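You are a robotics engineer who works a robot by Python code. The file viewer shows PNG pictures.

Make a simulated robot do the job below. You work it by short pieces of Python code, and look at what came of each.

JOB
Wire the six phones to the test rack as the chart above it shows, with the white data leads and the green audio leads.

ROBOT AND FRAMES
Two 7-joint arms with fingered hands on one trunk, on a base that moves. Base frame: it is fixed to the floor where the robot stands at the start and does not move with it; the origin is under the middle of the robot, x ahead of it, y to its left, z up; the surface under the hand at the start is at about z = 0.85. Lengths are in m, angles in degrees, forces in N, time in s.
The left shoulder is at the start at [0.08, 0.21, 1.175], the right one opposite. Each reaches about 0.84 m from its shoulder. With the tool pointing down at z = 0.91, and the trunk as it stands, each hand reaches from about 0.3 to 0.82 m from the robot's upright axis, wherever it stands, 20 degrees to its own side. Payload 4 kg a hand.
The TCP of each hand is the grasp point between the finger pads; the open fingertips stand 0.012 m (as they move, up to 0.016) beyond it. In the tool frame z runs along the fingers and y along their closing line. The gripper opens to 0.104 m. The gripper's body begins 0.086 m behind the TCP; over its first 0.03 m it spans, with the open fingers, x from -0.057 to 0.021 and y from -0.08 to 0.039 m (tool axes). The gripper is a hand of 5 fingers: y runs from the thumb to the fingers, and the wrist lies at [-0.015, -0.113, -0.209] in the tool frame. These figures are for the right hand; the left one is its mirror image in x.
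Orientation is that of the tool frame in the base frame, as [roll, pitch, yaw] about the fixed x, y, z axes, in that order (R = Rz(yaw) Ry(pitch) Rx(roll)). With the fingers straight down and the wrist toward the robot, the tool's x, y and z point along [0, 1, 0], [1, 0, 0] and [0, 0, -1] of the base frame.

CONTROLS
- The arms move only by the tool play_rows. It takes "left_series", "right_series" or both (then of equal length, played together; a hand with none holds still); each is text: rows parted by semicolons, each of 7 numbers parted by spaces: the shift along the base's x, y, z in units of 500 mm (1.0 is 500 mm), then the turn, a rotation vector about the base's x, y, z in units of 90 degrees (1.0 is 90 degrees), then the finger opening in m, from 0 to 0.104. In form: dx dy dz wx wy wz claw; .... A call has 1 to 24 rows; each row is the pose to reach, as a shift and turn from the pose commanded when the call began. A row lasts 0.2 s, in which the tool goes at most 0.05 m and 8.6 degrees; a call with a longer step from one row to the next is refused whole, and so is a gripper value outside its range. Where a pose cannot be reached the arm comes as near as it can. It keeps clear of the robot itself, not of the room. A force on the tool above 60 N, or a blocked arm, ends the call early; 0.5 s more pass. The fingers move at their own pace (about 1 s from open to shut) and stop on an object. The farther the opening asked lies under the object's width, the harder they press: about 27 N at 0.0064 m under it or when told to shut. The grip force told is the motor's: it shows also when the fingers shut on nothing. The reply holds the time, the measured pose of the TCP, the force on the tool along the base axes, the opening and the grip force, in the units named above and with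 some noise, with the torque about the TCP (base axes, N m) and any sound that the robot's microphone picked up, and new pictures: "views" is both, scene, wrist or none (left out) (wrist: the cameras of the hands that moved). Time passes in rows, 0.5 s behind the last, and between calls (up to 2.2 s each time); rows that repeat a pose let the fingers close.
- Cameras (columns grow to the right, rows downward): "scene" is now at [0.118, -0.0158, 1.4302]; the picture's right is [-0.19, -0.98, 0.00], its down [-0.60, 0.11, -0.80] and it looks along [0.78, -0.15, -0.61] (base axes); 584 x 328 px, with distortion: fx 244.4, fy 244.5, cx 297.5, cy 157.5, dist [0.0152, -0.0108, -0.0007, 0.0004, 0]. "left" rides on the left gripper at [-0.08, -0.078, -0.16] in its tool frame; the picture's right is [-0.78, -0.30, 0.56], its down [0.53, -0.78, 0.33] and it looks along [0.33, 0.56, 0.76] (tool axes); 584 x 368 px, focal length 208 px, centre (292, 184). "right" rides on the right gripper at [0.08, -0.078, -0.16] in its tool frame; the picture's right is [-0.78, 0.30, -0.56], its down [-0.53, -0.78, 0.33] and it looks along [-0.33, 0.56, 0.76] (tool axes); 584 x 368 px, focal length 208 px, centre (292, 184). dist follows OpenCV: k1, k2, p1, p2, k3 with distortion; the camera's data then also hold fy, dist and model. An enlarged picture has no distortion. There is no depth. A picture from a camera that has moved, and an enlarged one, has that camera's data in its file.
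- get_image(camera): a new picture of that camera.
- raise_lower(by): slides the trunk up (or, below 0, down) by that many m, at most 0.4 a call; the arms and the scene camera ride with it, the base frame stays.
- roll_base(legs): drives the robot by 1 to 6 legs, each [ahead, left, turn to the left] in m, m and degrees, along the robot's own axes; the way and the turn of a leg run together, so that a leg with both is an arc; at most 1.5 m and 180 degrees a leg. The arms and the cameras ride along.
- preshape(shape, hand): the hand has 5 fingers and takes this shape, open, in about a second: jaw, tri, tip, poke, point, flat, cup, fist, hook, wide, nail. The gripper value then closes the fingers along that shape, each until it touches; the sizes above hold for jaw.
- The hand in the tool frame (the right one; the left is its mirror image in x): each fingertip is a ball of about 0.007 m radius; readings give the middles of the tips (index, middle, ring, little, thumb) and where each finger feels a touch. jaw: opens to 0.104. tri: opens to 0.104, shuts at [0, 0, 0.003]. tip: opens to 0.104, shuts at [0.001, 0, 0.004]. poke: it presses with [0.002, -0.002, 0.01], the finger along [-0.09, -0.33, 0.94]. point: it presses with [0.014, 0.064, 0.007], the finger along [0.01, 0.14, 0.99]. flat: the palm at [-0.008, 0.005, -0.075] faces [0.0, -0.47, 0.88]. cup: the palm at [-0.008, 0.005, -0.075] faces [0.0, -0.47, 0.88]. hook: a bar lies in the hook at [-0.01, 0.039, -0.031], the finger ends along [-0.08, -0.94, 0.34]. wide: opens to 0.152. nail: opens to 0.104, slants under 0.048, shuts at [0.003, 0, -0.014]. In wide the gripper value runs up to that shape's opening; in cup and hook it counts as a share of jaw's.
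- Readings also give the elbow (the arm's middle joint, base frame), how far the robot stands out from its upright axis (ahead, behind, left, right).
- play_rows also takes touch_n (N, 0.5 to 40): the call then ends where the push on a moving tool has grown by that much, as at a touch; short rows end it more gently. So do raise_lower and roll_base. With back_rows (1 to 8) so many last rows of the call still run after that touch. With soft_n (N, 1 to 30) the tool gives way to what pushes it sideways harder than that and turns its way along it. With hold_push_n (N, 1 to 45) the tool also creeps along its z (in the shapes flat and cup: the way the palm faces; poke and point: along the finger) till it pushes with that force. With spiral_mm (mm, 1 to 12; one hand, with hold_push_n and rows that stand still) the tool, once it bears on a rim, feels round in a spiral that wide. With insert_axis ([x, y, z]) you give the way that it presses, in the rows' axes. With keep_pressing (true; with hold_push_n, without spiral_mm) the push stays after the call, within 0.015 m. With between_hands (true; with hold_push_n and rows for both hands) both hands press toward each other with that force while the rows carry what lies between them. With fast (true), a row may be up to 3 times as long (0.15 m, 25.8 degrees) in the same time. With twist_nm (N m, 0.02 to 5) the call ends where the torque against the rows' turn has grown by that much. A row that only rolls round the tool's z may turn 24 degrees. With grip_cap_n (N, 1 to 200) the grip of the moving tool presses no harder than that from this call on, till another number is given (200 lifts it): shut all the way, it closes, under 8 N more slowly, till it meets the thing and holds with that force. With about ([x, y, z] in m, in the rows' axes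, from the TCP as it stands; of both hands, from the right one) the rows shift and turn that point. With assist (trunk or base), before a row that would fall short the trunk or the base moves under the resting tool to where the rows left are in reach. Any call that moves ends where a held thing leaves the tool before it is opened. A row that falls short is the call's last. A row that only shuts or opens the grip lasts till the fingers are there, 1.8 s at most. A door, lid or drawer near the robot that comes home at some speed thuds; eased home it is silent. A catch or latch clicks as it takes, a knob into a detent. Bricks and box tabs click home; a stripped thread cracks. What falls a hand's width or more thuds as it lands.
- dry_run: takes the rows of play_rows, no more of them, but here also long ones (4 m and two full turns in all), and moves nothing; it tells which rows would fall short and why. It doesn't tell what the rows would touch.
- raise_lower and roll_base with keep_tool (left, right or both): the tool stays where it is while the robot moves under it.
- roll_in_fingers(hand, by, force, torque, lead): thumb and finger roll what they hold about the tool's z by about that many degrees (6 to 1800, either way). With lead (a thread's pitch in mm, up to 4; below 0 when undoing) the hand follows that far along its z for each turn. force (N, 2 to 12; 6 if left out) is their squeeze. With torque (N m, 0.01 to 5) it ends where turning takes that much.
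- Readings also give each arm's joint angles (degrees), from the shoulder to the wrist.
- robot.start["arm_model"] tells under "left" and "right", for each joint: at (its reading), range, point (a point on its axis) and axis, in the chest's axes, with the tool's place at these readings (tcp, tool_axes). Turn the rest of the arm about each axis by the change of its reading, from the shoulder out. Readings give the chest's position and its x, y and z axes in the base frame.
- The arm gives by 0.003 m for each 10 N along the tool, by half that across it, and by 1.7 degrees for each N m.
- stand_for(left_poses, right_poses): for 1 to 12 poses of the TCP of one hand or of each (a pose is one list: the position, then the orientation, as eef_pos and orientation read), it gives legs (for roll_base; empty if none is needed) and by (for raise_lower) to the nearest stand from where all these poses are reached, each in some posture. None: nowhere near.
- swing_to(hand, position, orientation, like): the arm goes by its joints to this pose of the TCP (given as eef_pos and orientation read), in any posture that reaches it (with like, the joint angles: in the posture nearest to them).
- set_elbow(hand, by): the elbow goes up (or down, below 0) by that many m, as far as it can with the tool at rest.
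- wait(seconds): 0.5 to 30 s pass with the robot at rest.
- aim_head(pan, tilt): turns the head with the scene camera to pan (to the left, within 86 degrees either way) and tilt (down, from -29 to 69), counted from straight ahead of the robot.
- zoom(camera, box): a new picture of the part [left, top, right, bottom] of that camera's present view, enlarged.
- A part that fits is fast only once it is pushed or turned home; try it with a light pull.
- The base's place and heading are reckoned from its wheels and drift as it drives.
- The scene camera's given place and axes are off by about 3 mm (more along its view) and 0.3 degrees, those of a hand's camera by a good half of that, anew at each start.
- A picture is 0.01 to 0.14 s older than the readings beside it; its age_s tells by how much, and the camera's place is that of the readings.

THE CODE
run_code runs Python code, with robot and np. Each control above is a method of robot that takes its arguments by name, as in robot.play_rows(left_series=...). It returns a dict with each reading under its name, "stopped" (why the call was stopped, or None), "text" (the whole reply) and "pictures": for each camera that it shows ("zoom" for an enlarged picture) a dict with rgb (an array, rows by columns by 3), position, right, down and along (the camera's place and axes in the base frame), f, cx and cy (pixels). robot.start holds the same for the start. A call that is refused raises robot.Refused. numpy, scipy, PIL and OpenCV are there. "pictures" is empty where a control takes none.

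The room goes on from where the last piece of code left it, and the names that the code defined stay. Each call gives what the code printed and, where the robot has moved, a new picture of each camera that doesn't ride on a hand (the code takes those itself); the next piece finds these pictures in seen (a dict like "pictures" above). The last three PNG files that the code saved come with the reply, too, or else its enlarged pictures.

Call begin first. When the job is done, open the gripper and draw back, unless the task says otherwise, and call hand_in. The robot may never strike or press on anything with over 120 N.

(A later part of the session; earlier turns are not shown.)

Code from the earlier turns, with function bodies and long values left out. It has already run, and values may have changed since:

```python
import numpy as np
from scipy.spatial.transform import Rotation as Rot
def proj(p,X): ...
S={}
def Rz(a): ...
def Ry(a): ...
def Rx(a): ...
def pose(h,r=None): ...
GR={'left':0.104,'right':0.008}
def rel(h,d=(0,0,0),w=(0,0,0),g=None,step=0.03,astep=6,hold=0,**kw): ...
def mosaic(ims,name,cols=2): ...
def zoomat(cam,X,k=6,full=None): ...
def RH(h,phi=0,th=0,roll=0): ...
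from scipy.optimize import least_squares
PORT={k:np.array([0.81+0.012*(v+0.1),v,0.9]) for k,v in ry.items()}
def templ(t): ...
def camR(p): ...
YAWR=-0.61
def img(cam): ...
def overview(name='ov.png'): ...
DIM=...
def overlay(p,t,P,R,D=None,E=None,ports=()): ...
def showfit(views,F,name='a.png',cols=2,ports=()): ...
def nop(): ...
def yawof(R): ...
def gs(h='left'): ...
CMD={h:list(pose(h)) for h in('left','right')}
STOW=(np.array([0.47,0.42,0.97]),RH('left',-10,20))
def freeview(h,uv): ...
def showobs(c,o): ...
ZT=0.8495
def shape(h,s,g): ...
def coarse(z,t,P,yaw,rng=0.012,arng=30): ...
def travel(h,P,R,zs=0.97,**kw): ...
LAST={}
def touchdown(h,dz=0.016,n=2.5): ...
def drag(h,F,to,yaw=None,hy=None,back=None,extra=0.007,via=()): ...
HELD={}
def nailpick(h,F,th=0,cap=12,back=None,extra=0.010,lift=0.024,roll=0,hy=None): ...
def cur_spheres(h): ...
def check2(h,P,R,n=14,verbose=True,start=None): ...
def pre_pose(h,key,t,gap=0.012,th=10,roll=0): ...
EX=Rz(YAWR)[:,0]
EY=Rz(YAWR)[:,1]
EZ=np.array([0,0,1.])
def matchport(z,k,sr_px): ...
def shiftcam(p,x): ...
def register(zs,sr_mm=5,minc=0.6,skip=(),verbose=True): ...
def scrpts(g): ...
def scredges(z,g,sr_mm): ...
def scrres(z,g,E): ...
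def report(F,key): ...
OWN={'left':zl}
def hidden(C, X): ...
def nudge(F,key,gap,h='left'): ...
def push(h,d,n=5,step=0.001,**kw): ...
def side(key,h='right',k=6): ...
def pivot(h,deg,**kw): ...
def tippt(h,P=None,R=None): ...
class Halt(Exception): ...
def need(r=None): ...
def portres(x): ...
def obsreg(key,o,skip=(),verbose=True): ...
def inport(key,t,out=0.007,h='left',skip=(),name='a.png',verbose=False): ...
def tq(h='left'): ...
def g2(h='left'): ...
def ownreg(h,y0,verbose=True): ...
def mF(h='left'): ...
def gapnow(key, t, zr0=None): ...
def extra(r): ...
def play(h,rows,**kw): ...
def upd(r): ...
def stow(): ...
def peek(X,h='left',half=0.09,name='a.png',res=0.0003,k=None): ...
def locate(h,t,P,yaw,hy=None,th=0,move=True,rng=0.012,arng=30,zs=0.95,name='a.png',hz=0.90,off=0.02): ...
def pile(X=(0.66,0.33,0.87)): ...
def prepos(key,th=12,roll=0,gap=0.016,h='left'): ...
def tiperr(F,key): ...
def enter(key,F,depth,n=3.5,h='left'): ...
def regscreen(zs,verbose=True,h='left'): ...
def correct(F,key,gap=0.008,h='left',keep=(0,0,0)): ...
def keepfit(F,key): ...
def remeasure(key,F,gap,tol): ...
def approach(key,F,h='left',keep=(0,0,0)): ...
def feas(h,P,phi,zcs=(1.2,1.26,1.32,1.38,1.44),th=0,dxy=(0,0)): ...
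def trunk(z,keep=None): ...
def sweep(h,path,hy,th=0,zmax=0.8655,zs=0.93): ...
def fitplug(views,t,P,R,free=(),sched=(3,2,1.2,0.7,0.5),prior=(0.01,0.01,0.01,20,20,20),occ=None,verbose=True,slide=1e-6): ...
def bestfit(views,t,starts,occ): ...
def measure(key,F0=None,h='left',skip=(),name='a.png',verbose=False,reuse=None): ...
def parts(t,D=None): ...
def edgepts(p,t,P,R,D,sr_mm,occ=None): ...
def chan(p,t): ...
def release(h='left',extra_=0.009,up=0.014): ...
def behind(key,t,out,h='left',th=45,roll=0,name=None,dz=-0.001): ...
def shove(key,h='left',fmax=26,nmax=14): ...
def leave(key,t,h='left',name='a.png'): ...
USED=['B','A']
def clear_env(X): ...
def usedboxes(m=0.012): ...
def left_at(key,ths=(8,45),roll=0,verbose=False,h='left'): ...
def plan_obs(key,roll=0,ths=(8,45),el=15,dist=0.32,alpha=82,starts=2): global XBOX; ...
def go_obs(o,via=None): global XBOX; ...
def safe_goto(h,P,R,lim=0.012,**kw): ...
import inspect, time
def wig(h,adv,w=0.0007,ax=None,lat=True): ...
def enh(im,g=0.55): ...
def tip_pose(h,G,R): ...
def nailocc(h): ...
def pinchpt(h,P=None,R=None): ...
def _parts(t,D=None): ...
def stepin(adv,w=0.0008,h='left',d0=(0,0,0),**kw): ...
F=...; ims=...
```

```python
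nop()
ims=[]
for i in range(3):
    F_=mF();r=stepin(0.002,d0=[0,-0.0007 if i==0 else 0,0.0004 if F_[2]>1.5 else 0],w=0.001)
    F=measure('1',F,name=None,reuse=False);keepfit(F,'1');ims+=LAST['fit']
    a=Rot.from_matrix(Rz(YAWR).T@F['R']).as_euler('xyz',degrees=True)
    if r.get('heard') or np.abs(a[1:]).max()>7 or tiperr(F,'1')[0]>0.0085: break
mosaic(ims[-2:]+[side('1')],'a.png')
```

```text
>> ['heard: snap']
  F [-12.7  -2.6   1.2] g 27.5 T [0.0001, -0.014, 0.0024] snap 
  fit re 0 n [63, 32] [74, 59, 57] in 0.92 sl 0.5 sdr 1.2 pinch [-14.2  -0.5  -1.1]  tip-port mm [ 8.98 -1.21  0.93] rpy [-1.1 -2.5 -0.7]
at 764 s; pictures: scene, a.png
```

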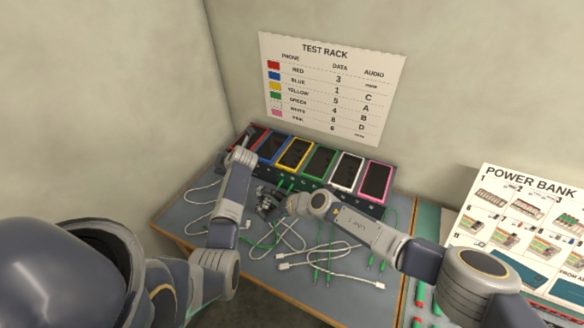

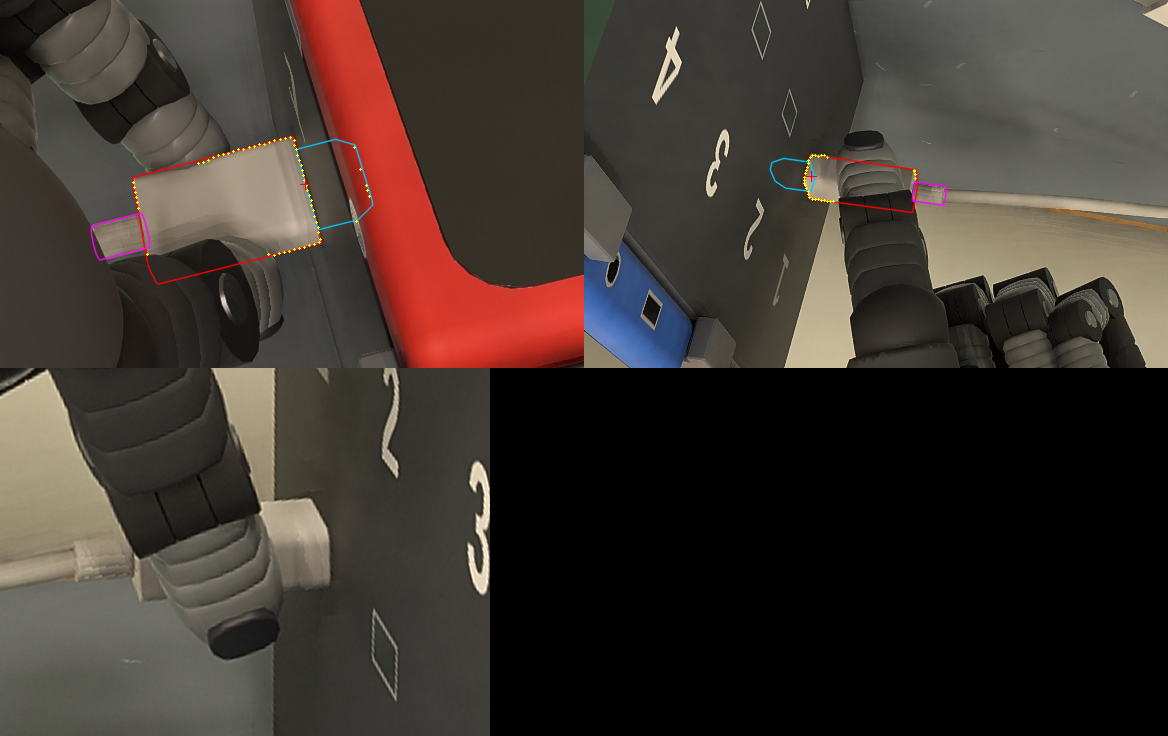

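```python
nop()
def unload(h='left',pull=2.5,n=8):
    for i in range(n):
        F_=mF(h);f=-F_@EX
        if f<-pull+1: break
        d=-EX*np.clip((f+pull)*0.0006,0.0008,0.004)+np.clip(np.array([0,F_[1],F_[2]])*0.0003,-0.001,0.001);C=CMD[h][0].copy(),CMD[h][1].copy()
        rel(h,d,hold=2,grip_cap_n=12);CMD[h]=[C[0]+d,C[1]]
    print('  unload F',mF(h).round(1))
unload();USED.append('1')
rel('left',g=0.028,hold=1);HELD.pop('left');CMD['left']=list(pose('left'))
rel('left',(-0.006,0,0.012),step=0.006);rel('left',(-0.012,0,0.016),step=0.01,hold=1)
Fp=inport('1','A',0.0005)
```

```text
unload F [ 3.6 -0.5 -1.3]
  inport 1: face-port mm [-0.63 -1.1   0.64] rpy [-3.7  0.7  1.2] n [109, 93] [170, 169, 169] off [-1.6 -4.2 -1.4]
at 770 s; pictures: scene, a.png
```

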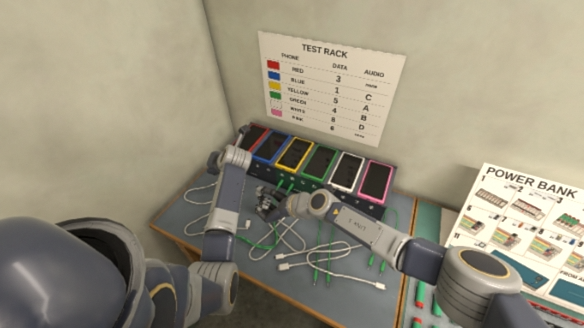

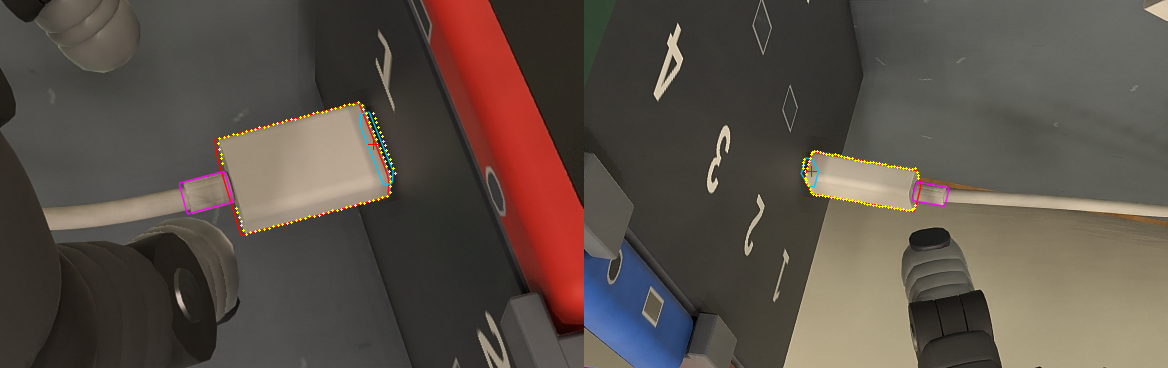

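```python
nop()
def press(key,t,n=8,h='left',th=40,roll=0,out=0.0005):
    Fp=behind(key,t,out,h=h,th=th,roll=roll,dz=0)
    for i in range(6):
        if -mF(h)@EX>n: break
        stepin(0.0025,w=0.0004,h=h)
    return leave(key,t,h=h)
try: Fp=press('1','A')
except Halt as e: print('HALT',e)
```

```text
inport 1: face-port mm [-0.57 -0.3   0.36] rpy [-3.5  0.9  1.4] n [94, 90] [153, 153, 152] off [-0.3 -3.6 -2.3]
 P [0.7732 0.4004 0.9015] F [-0.6  0.1  0.2] T [-0.03  0.03  0.01] w 0.0001 g 11.8 tI None tT None 
  F [-4.6  0.5  0. ] g 11.8 T [-0.0017, -0.007, 0.0038]  
  F [-7.8 -0.5 -0.2] g 11.9 T [-0.0017, -0.007, 0.0038]  
  F [-11.4   0.5   1.5] g 12.1 T [0.0025, -0.0081, 0.0036]  
  inport 1: face-port mm [-4.55 -0.05 -0.4 ] rpy [-2.5 -4.3 -1.1] n [102, 92] [160, 159, 136] off [ 0.2 -3.2 -1.5]
at 785 s; pictures: scene, a.png
```

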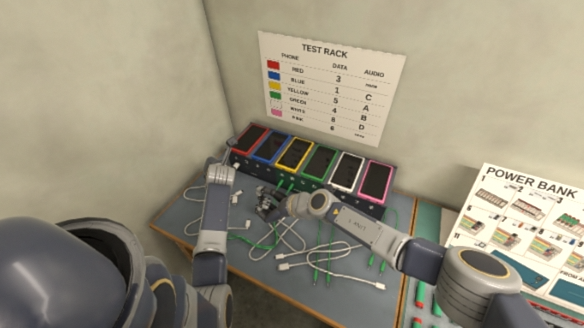

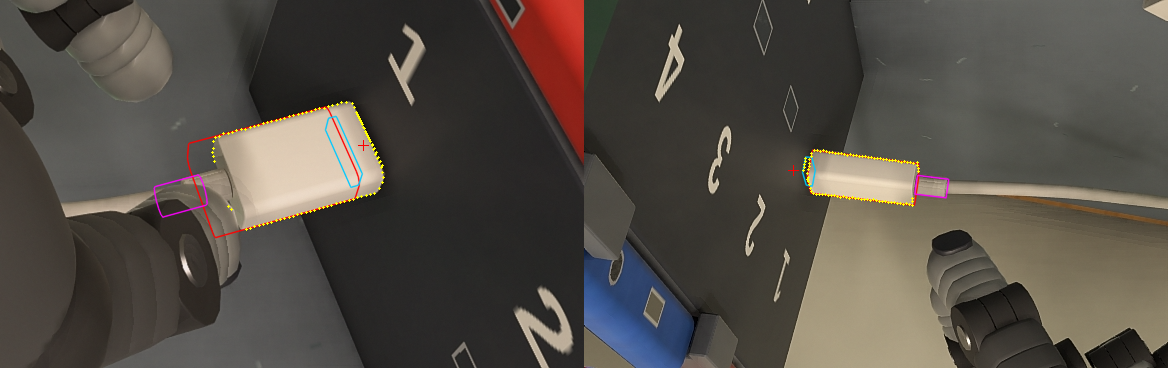

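```python
nop()
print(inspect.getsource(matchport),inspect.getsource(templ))
for i in range(3):
    Fp=inport('1','A',0.0005,verbose=True)
```

```text
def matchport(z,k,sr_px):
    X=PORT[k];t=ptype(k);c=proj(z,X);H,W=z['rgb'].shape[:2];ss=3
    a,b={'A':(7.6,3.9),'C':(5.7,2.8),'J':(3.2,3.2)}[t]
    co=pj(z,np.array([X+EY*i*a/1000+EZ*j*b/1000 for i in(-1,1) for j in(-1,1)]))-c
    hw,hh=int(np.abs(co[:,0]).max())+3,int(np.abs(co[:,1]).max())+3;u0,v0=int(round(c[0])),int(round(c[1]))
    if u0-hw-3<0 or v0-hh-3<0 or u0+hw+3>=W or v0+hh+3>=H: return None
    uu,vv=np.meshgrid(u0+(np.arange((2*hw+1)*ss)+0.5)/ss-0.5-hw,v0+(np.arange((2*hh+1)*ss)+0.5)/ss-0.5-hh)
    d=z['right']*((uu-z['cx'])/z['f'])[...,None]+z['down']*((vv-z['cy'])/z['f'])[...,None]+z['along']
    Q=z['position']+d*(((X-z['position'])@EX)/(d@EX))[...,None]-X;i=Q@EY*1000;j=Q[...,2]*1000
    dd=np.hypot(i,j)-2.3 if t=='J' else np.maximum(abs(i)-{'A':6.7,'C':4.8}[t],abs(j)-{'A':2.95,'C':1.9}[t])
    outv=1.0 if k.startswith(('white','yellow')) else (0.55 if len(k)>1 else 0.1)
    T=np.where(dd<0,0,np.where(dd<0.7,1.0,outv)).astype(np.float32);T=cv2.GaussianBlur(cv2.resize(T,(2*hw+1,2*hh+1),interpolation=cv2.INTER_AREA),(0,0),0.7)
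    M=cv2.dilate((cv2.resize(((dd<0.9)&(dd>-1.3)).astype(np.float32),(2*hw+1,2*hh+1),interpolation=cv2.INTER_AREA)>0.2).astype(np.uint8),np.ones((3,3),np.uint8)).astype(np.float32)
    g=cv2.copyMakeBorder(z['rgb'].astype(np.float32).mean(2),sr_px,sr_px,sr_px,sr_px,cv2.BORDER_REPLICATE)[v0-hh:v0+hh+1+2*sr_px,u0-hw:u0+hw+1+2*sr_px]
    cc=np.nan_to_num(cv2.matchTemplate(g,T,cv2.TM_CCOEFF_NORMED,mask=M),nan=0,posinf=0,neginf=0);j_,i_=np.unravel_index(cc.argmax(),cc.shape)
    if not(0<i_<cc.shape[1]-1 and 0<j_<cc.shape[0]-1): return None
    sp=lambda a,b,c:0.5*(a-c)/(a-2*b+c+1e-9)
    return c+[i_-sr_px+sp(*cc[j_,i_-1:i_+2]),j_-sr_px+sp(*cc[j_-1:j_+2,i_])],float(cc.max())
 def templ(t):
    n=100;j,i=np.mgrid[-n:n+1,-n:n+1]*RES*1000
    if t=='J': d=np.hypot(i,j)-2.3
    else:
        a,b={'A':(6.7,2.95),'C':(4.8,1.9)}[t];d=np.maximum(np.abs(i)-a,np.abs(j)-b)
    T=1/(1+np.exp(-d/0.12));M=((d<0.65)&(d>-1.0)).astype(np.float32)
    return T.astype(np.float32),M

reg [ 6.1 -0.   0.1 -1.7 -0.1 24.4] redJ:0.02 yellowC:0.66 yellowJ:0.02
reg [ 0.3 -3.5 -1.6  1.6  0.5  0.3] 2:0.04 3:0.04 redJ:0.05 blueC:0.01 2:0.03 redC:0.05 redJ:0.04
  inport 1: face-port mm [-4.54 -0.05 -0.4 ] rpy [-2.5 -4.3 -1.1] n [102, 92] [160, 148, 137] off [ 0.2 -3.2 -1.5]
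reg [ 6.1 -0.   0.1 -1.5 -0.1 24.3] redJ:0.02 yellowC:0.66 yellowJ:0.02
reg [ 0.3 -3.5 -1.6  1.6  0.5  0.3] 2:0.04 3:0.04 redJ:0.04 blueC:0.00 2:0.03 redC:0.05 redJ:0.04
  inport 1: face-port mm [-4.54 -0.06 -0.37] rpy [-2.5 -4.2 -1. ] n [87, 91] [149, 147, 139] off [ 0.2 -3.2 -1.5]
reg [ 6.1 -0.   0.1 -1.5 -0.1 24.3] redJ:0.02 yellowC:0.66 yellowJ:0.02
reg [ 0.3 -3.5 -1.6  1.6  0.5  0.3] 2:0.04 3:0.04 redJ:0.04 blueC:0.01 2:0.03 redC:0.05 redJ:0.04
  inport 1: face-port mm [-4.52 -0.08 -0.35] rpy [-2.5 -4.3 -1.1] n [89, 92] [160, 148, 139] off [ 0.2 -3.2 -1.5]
at 785 s; pictures: a.png
```

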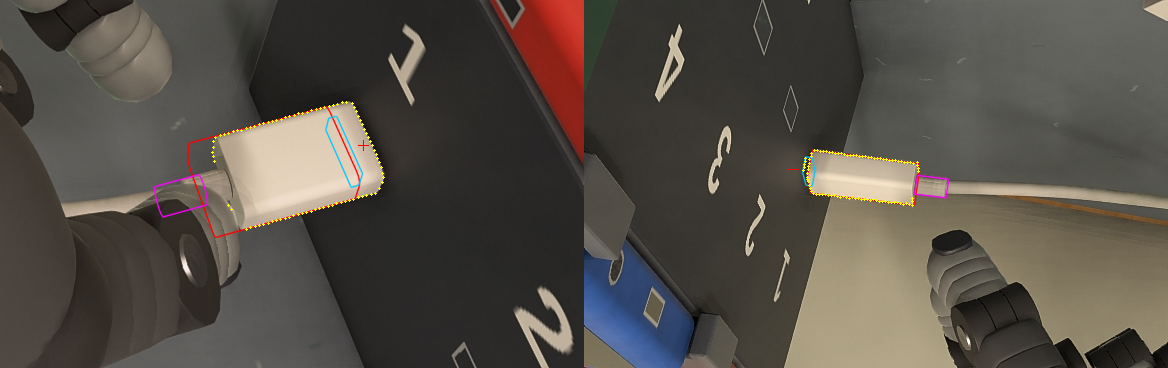

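```python
nop()
def register(zs,sr_mm=5,minc=0.6,skip=(),verbose=True):
    x=np.zeros(6)
    for it,sr in enumerate((sr_mm,1.2)):
        ob=[]
        for z in zs:
            zc=shiftcam(z,x)
            for k in PORT:
                if k in skip: continue
                d=(PORT[k]-zc['position'])@zc['along']
                if d<0.05 or (PORT[k]-zc['position'])@EX/np.linalg.norm(PORT[k]-zc['position'])<0.12: continue
                m=matchport(zc,k,max(3,int(sr*z['f']/d/1000)))
                if m and m[1]>minc: ob.append((z,k,m[0],d/z['f']*1000,m[1]))
        if len(ob)<2: print('registration failed',len(ob));return None
        def res(x,ob): return np.r_[np.concatenate([(proj(shiftcam(z,x),PORT[k])-u)*s/0.15 for z,k,u,s,_ in ob]),x[:3]/0.002,x[3:]/0.003]
        err=lambda x,ob:np.linalg.norm(res(x,ob)[:-6].reshape(-1,2),axis=1)*0.15
        if it==0:
            best=None
            for i in range(len(ob)):
                for j in range(i,len(ob)):
                    xi=least_squares(res,x,args=([ob[i],ob[j]],),x_scale=0.001,max_nfev=4).x;e=err(xi,ob)
                    sc=np.sum(np.exp(-(e/0.5)**2))-0.03*np.sum(res(xi,ob)[-6:]**2)
                    if best is None or sc>best[0]: best=(sc,xi,e)
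            x=best[1];ob=[o for o,e in zip(ob,best[2]) if e<1.0]
        s=least_squares(lambda x:res(x,ob),x,loss='soft_l1',x_scale=0.001);x=s.x
        e=err(x,ob);ob2=[o for o,ei in zip(ob,e) if ei<0.45]
        if len(ob2)>=2: ob=ob2;x=least_squares(lambda x:res(x,ob),x,x_scale=0.001).x
    e=err(x,ob);LAST['regn']=len(ob)
    if verbose or len(ob)<4: print('reg',(x*1000).round(1),' '.join(f"{o[1]}:{ei:.2f}" for o,ei in zip(ob,e)))
    return x
t0=time.time();Fp=inport('1','A',0.0005,verbose=True);print(time.time()-t0)
```

```text
reg [ 2.2 -0.5  0.8 -0.5  1.9  0.7] 2:0.01 blueJ:0.11 2:0.07 3:0.01 4:0.00 yellowC:0.03 yellowJ:0.04
reg [ 0.3 -3.3 -1.6  1.   0.5 -0.2] 2:0.05 3:0.05 redJ:0.06 blueC:0.02 2:0.04 redC:0.05 redJ:0.05
  inport 1: face-port mm [-0.21 -0.28  0.08] rpy [-2.3 -3.8 -0.9] n [90, 93] [158, 157, 156] off [ 0.2 -3.2 -1.5]
6.778589248657227
at 785 s; pictures: a.png
```

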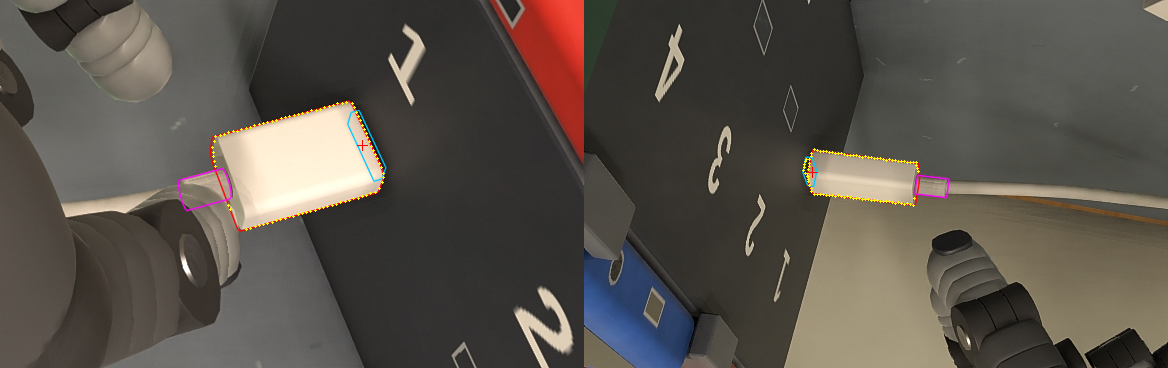

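```python
nop()
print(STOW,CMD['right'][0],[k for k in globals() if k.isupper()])
stow()
zs=overview()
```

```text
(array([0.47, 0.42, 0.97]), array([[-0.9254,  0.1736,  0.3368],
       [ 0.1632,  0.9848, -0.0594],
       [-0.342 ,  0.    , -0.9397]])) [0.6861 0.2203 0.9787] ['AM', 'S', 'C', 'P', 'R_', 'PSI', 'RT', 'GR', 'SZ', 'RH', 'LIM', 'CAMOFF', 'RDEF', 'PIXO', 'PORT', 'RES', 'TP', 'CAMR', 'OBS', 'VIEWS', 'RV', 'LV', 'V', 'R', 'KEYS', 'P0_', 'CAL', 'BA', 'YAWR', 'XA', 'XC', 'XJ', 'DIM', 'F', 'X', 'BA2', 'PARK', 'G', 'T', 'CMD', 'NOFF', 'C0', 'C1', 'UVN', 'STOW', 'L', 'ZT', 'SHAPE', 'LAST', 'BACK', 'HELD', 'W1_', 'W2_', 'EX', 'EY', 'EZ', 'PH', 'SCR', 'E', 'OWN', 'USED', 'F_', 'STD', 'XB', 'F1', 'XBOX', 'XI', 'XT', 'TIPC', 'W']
at 789 s; pictures: scene, ov.png
```

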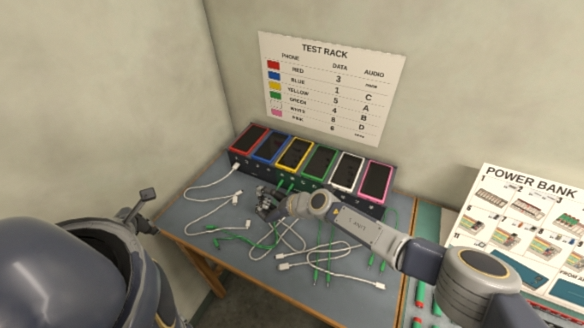

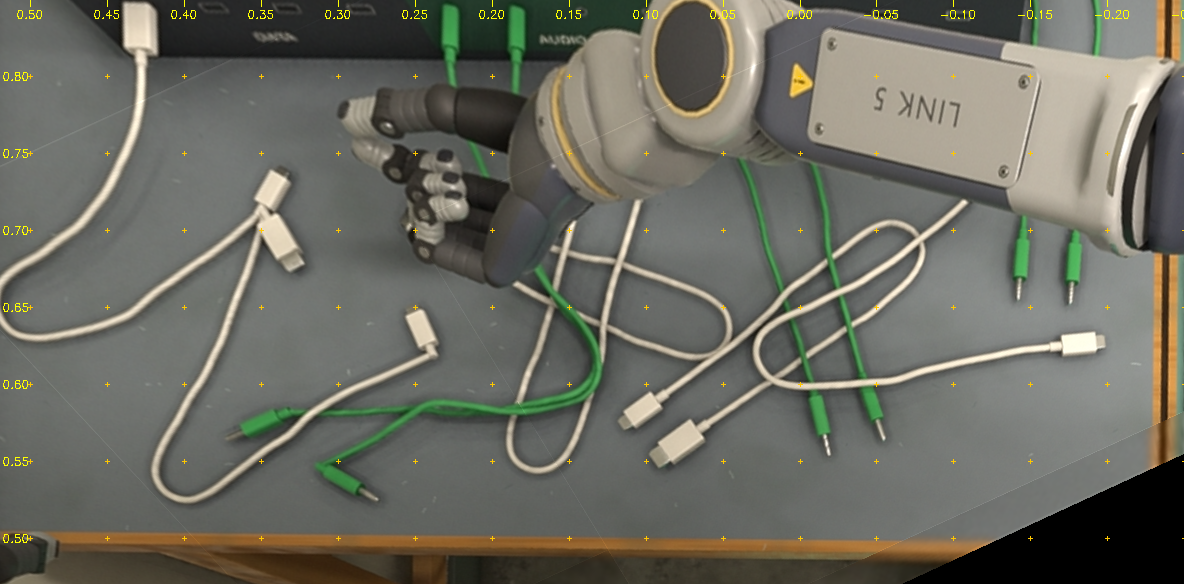

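```python
nop()
o=plan_obs('3',ths=(12,40));go_obs(o)
feas('left',[0.686,0.334,0.865],-150)
safe_goto('left',[0.62,0.36,0.99],RH('left',-60,10))
safe_goto('left',[0.68,0.34,0.96],RH('left',-145,0))
F=locate('left','A',[0.681,0.332],-148,hz=0.90,off=0.0)
im=peek([0.68,0.33],name=None);mosaic(LAST['loc']+[im],'a.png')
```

```text
cost 1.9 a 81 e 17 D 0.35 uv [235. 186.] cl 0.032 sl 0.038 m 46 cam [ 0.752 -0.022  0.999] P [0.725 0.169 0.965] q [ -9.  54. -89.  48. -58.  15. -50.]
left [0.686, 0.334, 0.865] -150 1.2: m21 c0.055 | 1.26: m23 c0.055 | 1.32: m27 c0.055 | 1.38: m25 c0.055 | 1.44: -
fit A: P [0.6787 0.3292 0.8538] rpy [   0.2    5.9 -146.9] n [62] in 0.98
at 797 s; pictures: scene, a.png
```

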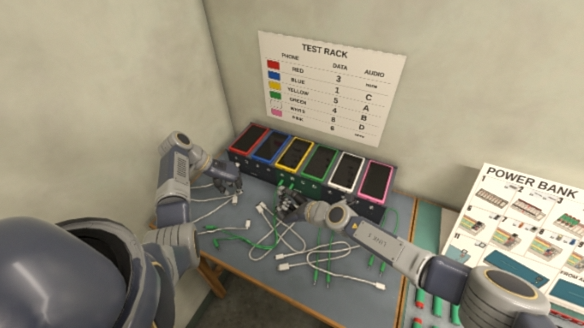

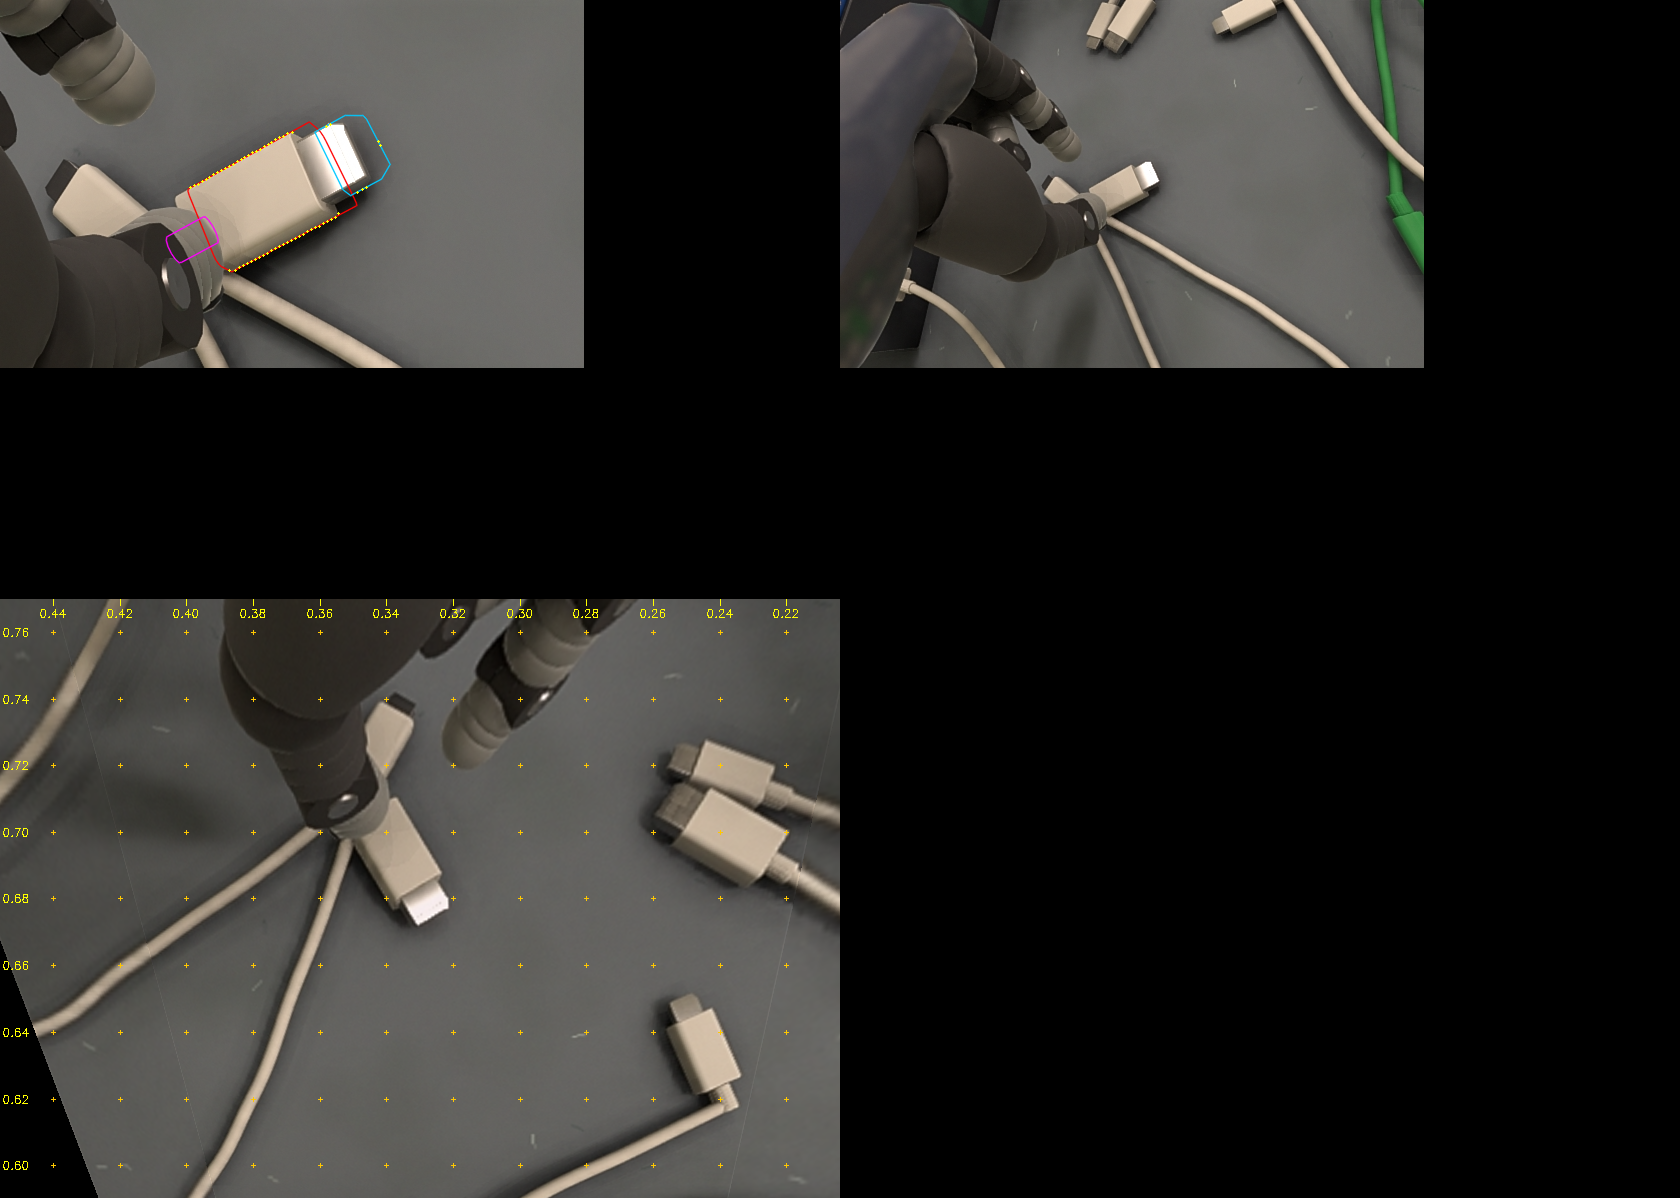

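```python
nop()
F['P']=np.array([0.6815,0.331,0.8538])
try:
    ok=drag('left',F,[0.688,0.283],yaw=-70,back=0.004)
    F=locate('left','A',[0.688,0.283],-70,hz=0.90)
    im=peek([0.68,0.30],name=None,half=0.07);mosaic(LAST['loc']+[im],'a.png')
except Halt as e: print('HALT',e)
```

```text
touch z 0.8618
 P [0.6847 0.3354 0.8619] F [-0.2 -0.5  0.8] w 0.0142 g 1.7 I [-0.0008, 0.0129, 0.0043] T [0.0, -0.0139, 0.0021] touch [[0.0002, 0.0077, 0.0059], None, None, None, [-0.0001, -0.0076, 0.007]]
STOP stopped in row 14 (left hand): the held thing left the tool; the commanded pose is now the measured one
 P [0.6855 0.3003 0.8636] F [-0.  -0.6 -0.4] w 0.0163 g 0.0 I [-0.0007, 0.0135, 0.0034] T [-0.0003, -0.0148, 0.0032] touch [None, None, None, None, None]
fit A: P [0.6865 0.2984 0.8538] rpy [  -0.     2.1 -113.6] n [42] in 0.95
at 808 s; pictures: scene, a.png
```

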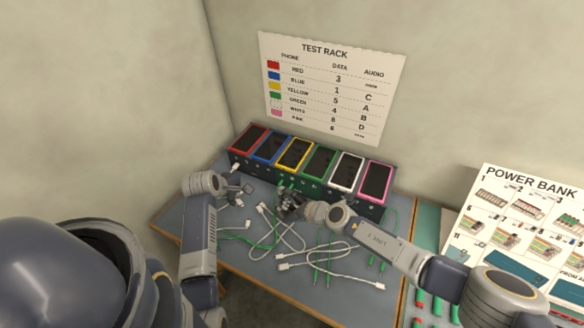

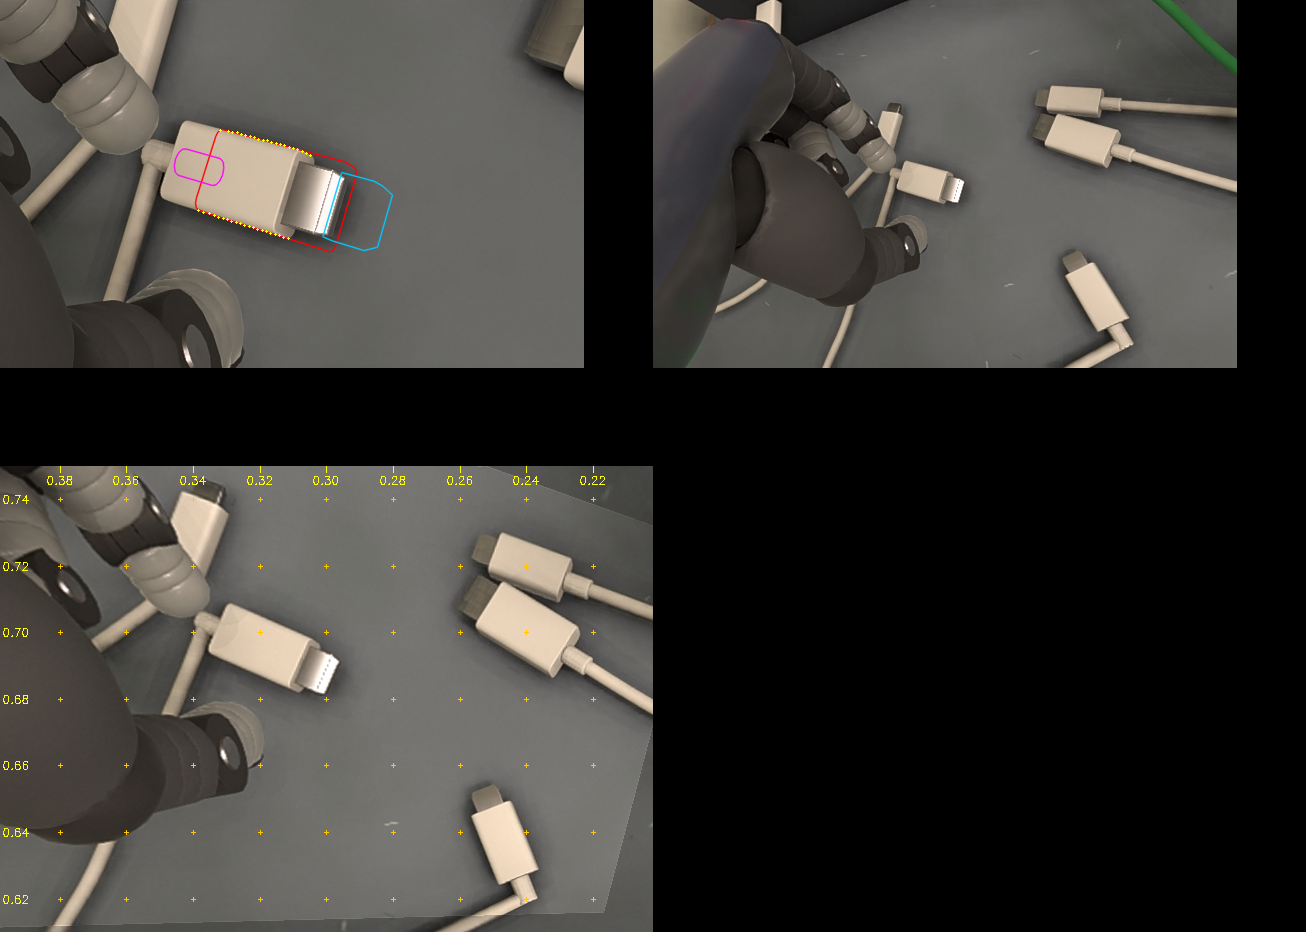

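```python
nop()
def locate(h,t,P,yaw,hy=None,th=0,move=True,rng=0.012,arng=30,zs=0.95,name='a.png',hz=0.90,off=0.02):
    P=np.r_[P[:2],ZT+DIM[t]['t']/2];hy=yaw if hy is None else hy
    if move:
        G=P-Rz(yaw)[:,0]*DIM[t]['L']/2-Rz(hy)[:,0]*off;G[2]=hz
        travel(h,G,RH(h,hy,th),zs=zs)
    f=img(h);z=zoomat(h,P-Rz(yaw)[:,0]*0.011,4,f)
    P1,a,sc=coarse(z,t,P,yaw,rng,arng);z=zoomat(h,P1-Rz(a)[:,0]*0.011,6,f)
    Fs=[fitplug([z],t,P1+Rz(a)[:,0]*d,Rz(a),sched=(3,2,1.2,0.7,0.5),prior=(.004,.004,.0002,2,1.5,10),occ=nailocc(h),verbose=False) for d in(0,-0.003,-0.006,-0.009,0.003)]
    F=max(Fs,key=lambda F:F['score']);F['yaw']=yawof(F['R']);print('loc',F['P'],round(F['yaw'],1),[int(f_['score']) for f_ in Fs],Rot.from_matrix(F['R']).as_euler('xyz',degrees=True).round(1))
    F['sc']=sc;LAST['loc']=[overlay(z,t,F['P'],F['R'],E=F['E'][0]),zoomat(h,P1-Rz(a)[:,0]*0.011,2.2,f)['rgb']]
    if name: mosaic(LAST['loc'],name)
    return F
shape('left','nail',0.026)
F=locate('left','A',[0.690,0.306],-114,hz=0.905,off=0.012)
```

```text
loc [0.6887 0.3052 0.8538] -115.4 [87, 87, 67, 54, 87] [   0.6   -4.7 -115.4]
at 814 s; pictures: scene, a.png
```

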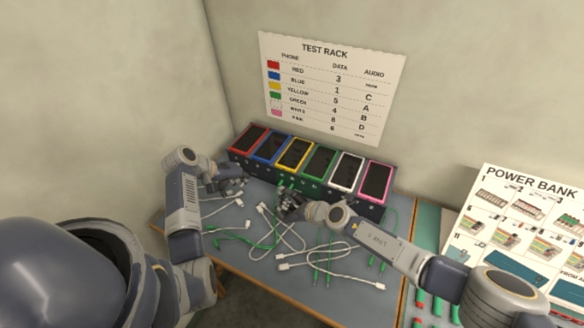

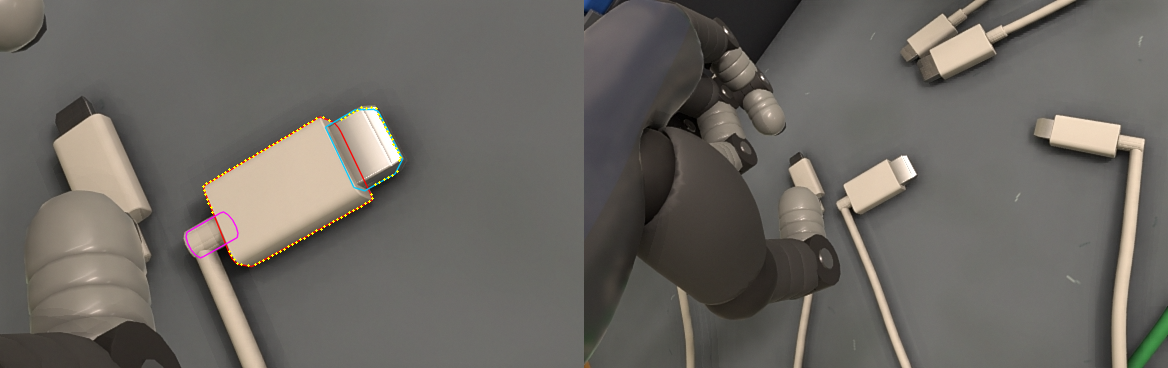

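```python
nop()
try:
    ok=nailpick('left',F,cap=8,back=0.020)
    ims=list(LAST['pk'])
    if ok:
        rel('left',(0,0,0.02),step=0.01)
        safe_goto('left',[0.72,0.315,0.915],RH('left',-5,10),step=0.015);gs()
        prepos('3',12,0,gap=0.018);gs()
        F=measure('3',name=None);keepfit(F,'3');ims=LAST['fit']+ims
except Halt as e: print('HALT',e)
mosaic(ims,'a.png')
```

```text
P [0.6982 0.3235 0.8432] F [-0.8  0.5  0.4] w 0.0272 g 0.1 I [-0.0018, 0.0195, -0.0148] T [-0.0022, -0.0212, -0.0156] touch [[-0.0061, 0.0167, -0.0076], None, None, None, None]
 P [0.6979 0.3236 0.8429] F [0.6 0.3 2.6] w 0.0123 g 5.2 I [-0.0033, 0.0118, -0.0137] T [-0.0029, -0.0137, -0.0162] touch [[-0.0045, 0.0101, -0.011], None, None, None, [-0.0024, -0.009, -0.0134]]
 P [0.6985 0.3232 0.8655] F [0.4 0.4 0.3] w 0.011 g 5.4 I [-0.0035, 0.0118, -0.0127] T [-0.0035, -0.014, -0.0152] touch [[-0.0032, 0.007, -0.0121], None, None, None, [-0.0027, -0.0097, -0.013]]
 P [0.6983 0.3231 0.8653] F [-0.1  0.1 -0.1] w 0.0104 g 8.0 I [-0.0037, 0.0113, -0.0137] T [-0.0035, -0.014, -0.0152] touch [[-0.0011, 0.006, -0.0107], None, None, None, [-0.0024, -0.0091, -0.0119]]
 P [0.7218 0.3157 0.9133] F [0.3 1.  0.3] w 0.0104 g 7.9 I [-0.0037, 0.0113, -0.0137] T [-0.0035, -0.014, -0.0152] touch [[-0.0015, 0.0052, -0.0111], None, None, None, [-0.0023, -0.0092, -0.0125]]
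 P [0.7668 0.3092 0.8871] F [0.  0.5 0.1] w 0.0103 g 8.2 I [-0.0037, 0.0113, -0.0137] T [-0.0035, -0.014, -0.0152] touch [[-0.0012, 0.006, -0.0111], None, None, None, [-0.0023, -0.0089, -0.0111]]
  fit re 0 n [14, 68] [57, 54, 33] in 0.83 sl 1.5 sdr 0.7 pinch [-18.4   1.6  -3.3]  tip-port mm [-19.18  -6.62   4.24] rpy [ 2.3 -6.7 -0.6]
at 830 s; pictures: scene, a.png
```

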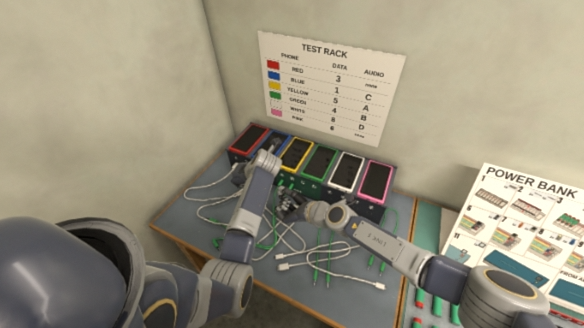

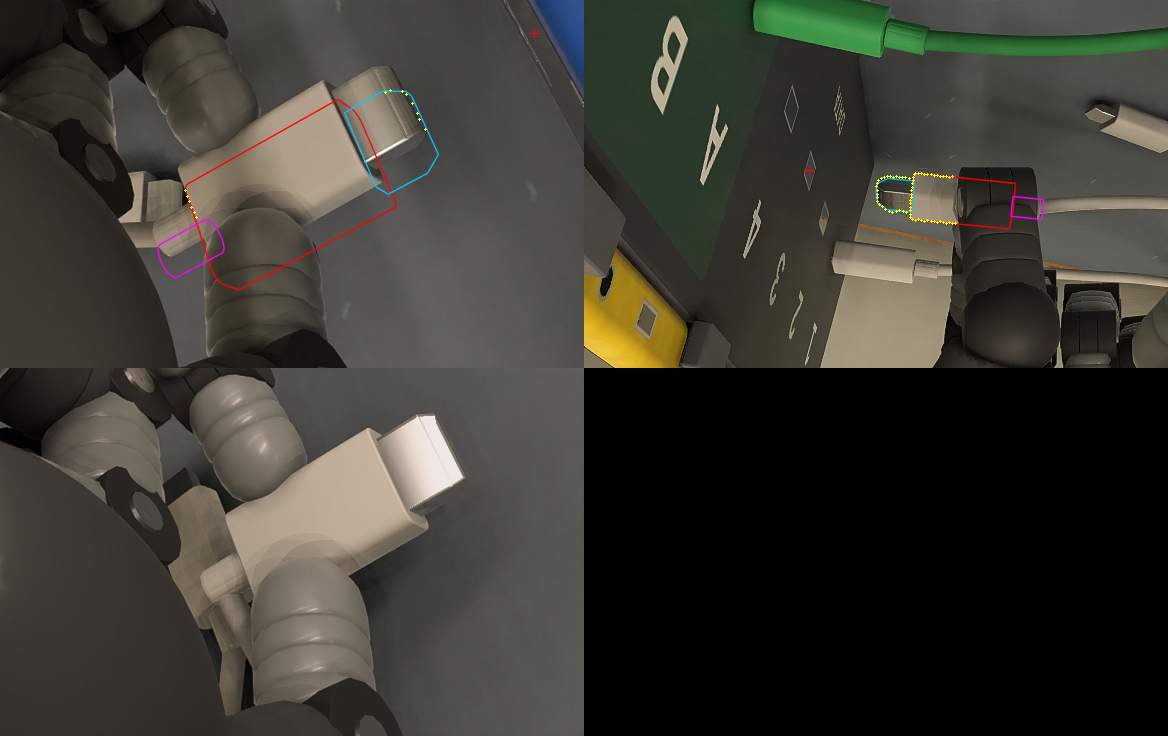

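```python
nop()
def measure(key,F0=None,h='left',skip=(),name='a.png',verbose=False,reuse=None):
    t=HELD[h]['t'];o='right' if h=='left' else 'left'
    zr=obsreg(key,o,skip,verbose);fl,xl=ownreg(h,PORT[key][1],verbose)
    G=pinchpt(h);zl=shiftcam(zoomat(h,G+EX*0.008,6,fl),xl);LAST['live']=zl
    if reuse is None: reuse=F0 is not None and hidden(zl['position'],G+EX*(HELD[h]['back']+DIM[t]['ls']*0.5))
    if reuse: zl=dict(OWN[h],**{k:zl[k] for k in('position','right','down','along')})
    else: OWN[h]=zl
    Rc=camR(zl);Pm,Rm=pose(h);Rf=camR(fl);dR=Rc@Rf.T
    occ=[(zl['position']+dR@(c-fl['position']),r) for c,r in nailocc(h)];G=zl['position']+dR@(pinchpt(h,Pm,Rm)-fl['position'])
    Rh=CMD[h][1]@RH(h,0,0).T;ax=Rc[:,2];vs=[zl,zr];F=None
    if F0 is not None:
        F,ns=bestfit(vs,t,[(zl['position']+Rc@F0['cP']+ax*d,Rc@F0['cR']) for d in(0,-0.002,0.002)],occ)
    if F is None or F['score']<0.62*F0['score']:
        starts=[(G+Rh@Ry(p)@[HELD[h]['back'],l,0]+ax*d,Rh@Ry(p)@Rx(r)) for p in(3,13) for r in(0,14) for d in(-0.0015,0.0015) for l in(0,0.0025)]
        if F is not None: starts.append((F['P'],F['R']))
        vs=[zl,zr];F,ns=bestfit(vs,t,starts,occ)
    F['cP']=Rc.T@(F['P']-vs[0]['position']);F['cR']=Rc.T@F['R'];F['views']=vs;F['G']=G
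    print(f"  fit re {int(reuse)} n {[len(e) for e in F['E']]} {ns[:3]} in {F['inl']:.2f} sl {F['sl']*1000:.1f} pinch {(F['R'].T@(G-F['P'])*1000).round(1)}",end='')
    report(F,key);keepfit(F,key)
    if name: showfit(vs,F,name,ports=[key])
    return F
F=measure('3',verbose=True)
```

```text
reg [ 0.5 -0.9  0.1  0.3  0.1  0.5] 4:0.04 yellowC:0.04 yellowJ:0.09 4:0.04 yellowC:0.08 yellowJ:0.04 greenC:0.05 greenJ:0.06
regscreen [-0.3 -4.1 -1.2  1.8 -0.8 -0.8] [11, 22, 60, 72] [165, 164, 164]
  fit re 0 n [65, 62] [100, 100, 100] in 0.92 sl 0.4 pinch [-18.7  -3.   -0.8]  tip-port mm [-18.72  -1.69   2.62] rpy [ 7.5 -7.5  0.2]
at 830 s; pictures: a.png
```

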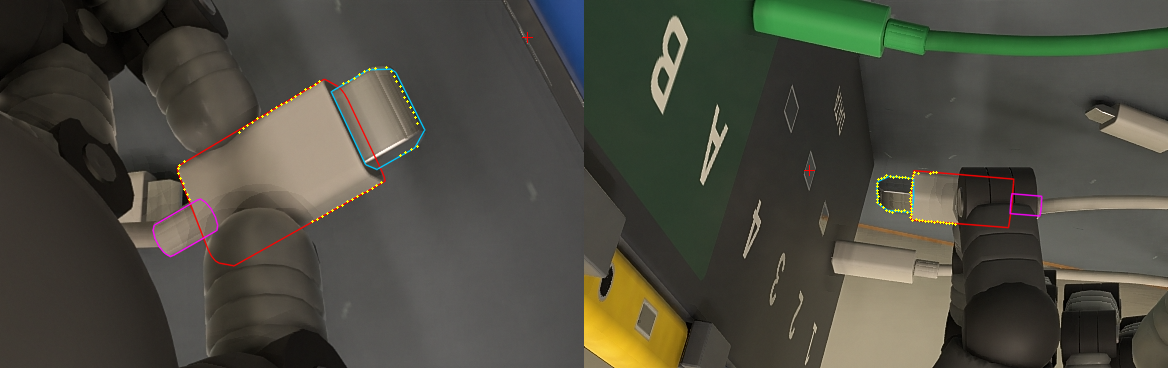

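```python
nop()
def rpy(F): return Rot.from_matrix(Rz(YAWR).T@F['R']).as_euler('xyz',degrees=True)
def level(F,h='left',gain=1.0):
    # move the pinch so that the plug, pivoting on its tip, comes onto the port's axis
    l=np.linalg.norm(F['G']-F['P'])+DIM[F['t']]['ls']*0.7;a=Rz(YAWR).T@F['R'][:,0]
    return Rz(YAWR)@np.r_[0,a[1:]*l*gain]
def handth(h='left'): return -Rot.from_matrix(CMD[h][1]@RH(h,0,0).T).as_euler('xyz',degrees=True)[1]
try:
    F=approach('3',F,keep=(0,-4.5,0));gs()
    r=enter('3',F,0.006,n=3.5);g2()
    F=measure('3',F,name=None);print(handth(),level(F))
except Halt as e: print('HALT',e)
mosaic(LAST['fit']+[side('3')],'a.png')
```

```text
fit re 0 n [52, 73] [107, 73, 61] in 0.97 sl -2.1 pinch [-20.6  -2.3   1.1]  tip-port mm [-11.31  -1.69  -2.84] rpy [ 9.5  1.6 -2. ]
  fit re 0 n [70, 84] [113, 113, 93] in 0.92 sl -1.7 pinch [-20.4   1.1  -0.2]  tip-port mm [-5.08  0.25 -0.56] rpy [ 1.4 -3.9  2.4]
  fit re 1 n [69, 84] [122, 122, 65] in 0.95 sl -1.8 pinch [-21.3  -0.9  -0.2]  tip-port mm [-2.82  0.32 -1.19] rpy [ 1.7 -1.4  3. ]
  fit re 1 n [70, 78] [118, 118, 118] in 0.97 sl -1.9 pinch [-20.5  -0.3  -1. ]  tip-port mm [-2.3  -0.14 -0.86] rpy [ 2.1 -0.6  3.1]
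 P [0.7826 0.3076 0.8871] F [-0.5  0.3 -1. ] w 0.0089 g 7.4 I [-0.0026, 0.0093, -0.0136] T [-0.0031, -0.0159, -0.014] touch [[-0.001, 0.0055, -0.0103], None, None, None, [-0.0005, -0.0086, -0.0094]]
push stopped in row 7 (left hand): the force on the tool changed  [] P [0.7872 0.3084 0.8874] F [-0.6  0.   0.9] w 0.0089 g 7.7 I [-0.0026, 0.0093, -0.0136] T [-0.0031, -0.0159, -0.014] touch [[-0.0006, 0.005, -0.0102], None, None, None, [-0.0003, -0.0098, -0.0093]]
 P [0.7872 0.3084 0.8874] F [-0.6  0.   0.9] T [-0.03 -0.04  0.01] w 0.0089 g 7.7 tI [-0.0006, 0.005, -0.0102] tT [-0.0003, -0.0098, -0.0093] 
  fit re 1 n [68, 81] [123, 122, 109] in 0.96 sl -1.4 pinch [-20.1  -1.1   0. ]  tip-port mm [ 1.53 -0.11  0.21] rpy [ 3.3 -1.8  2.9]
14.400000000000007 [0.     0.0013 0.0008]
at 835 s; pictures: scene, a.png
```

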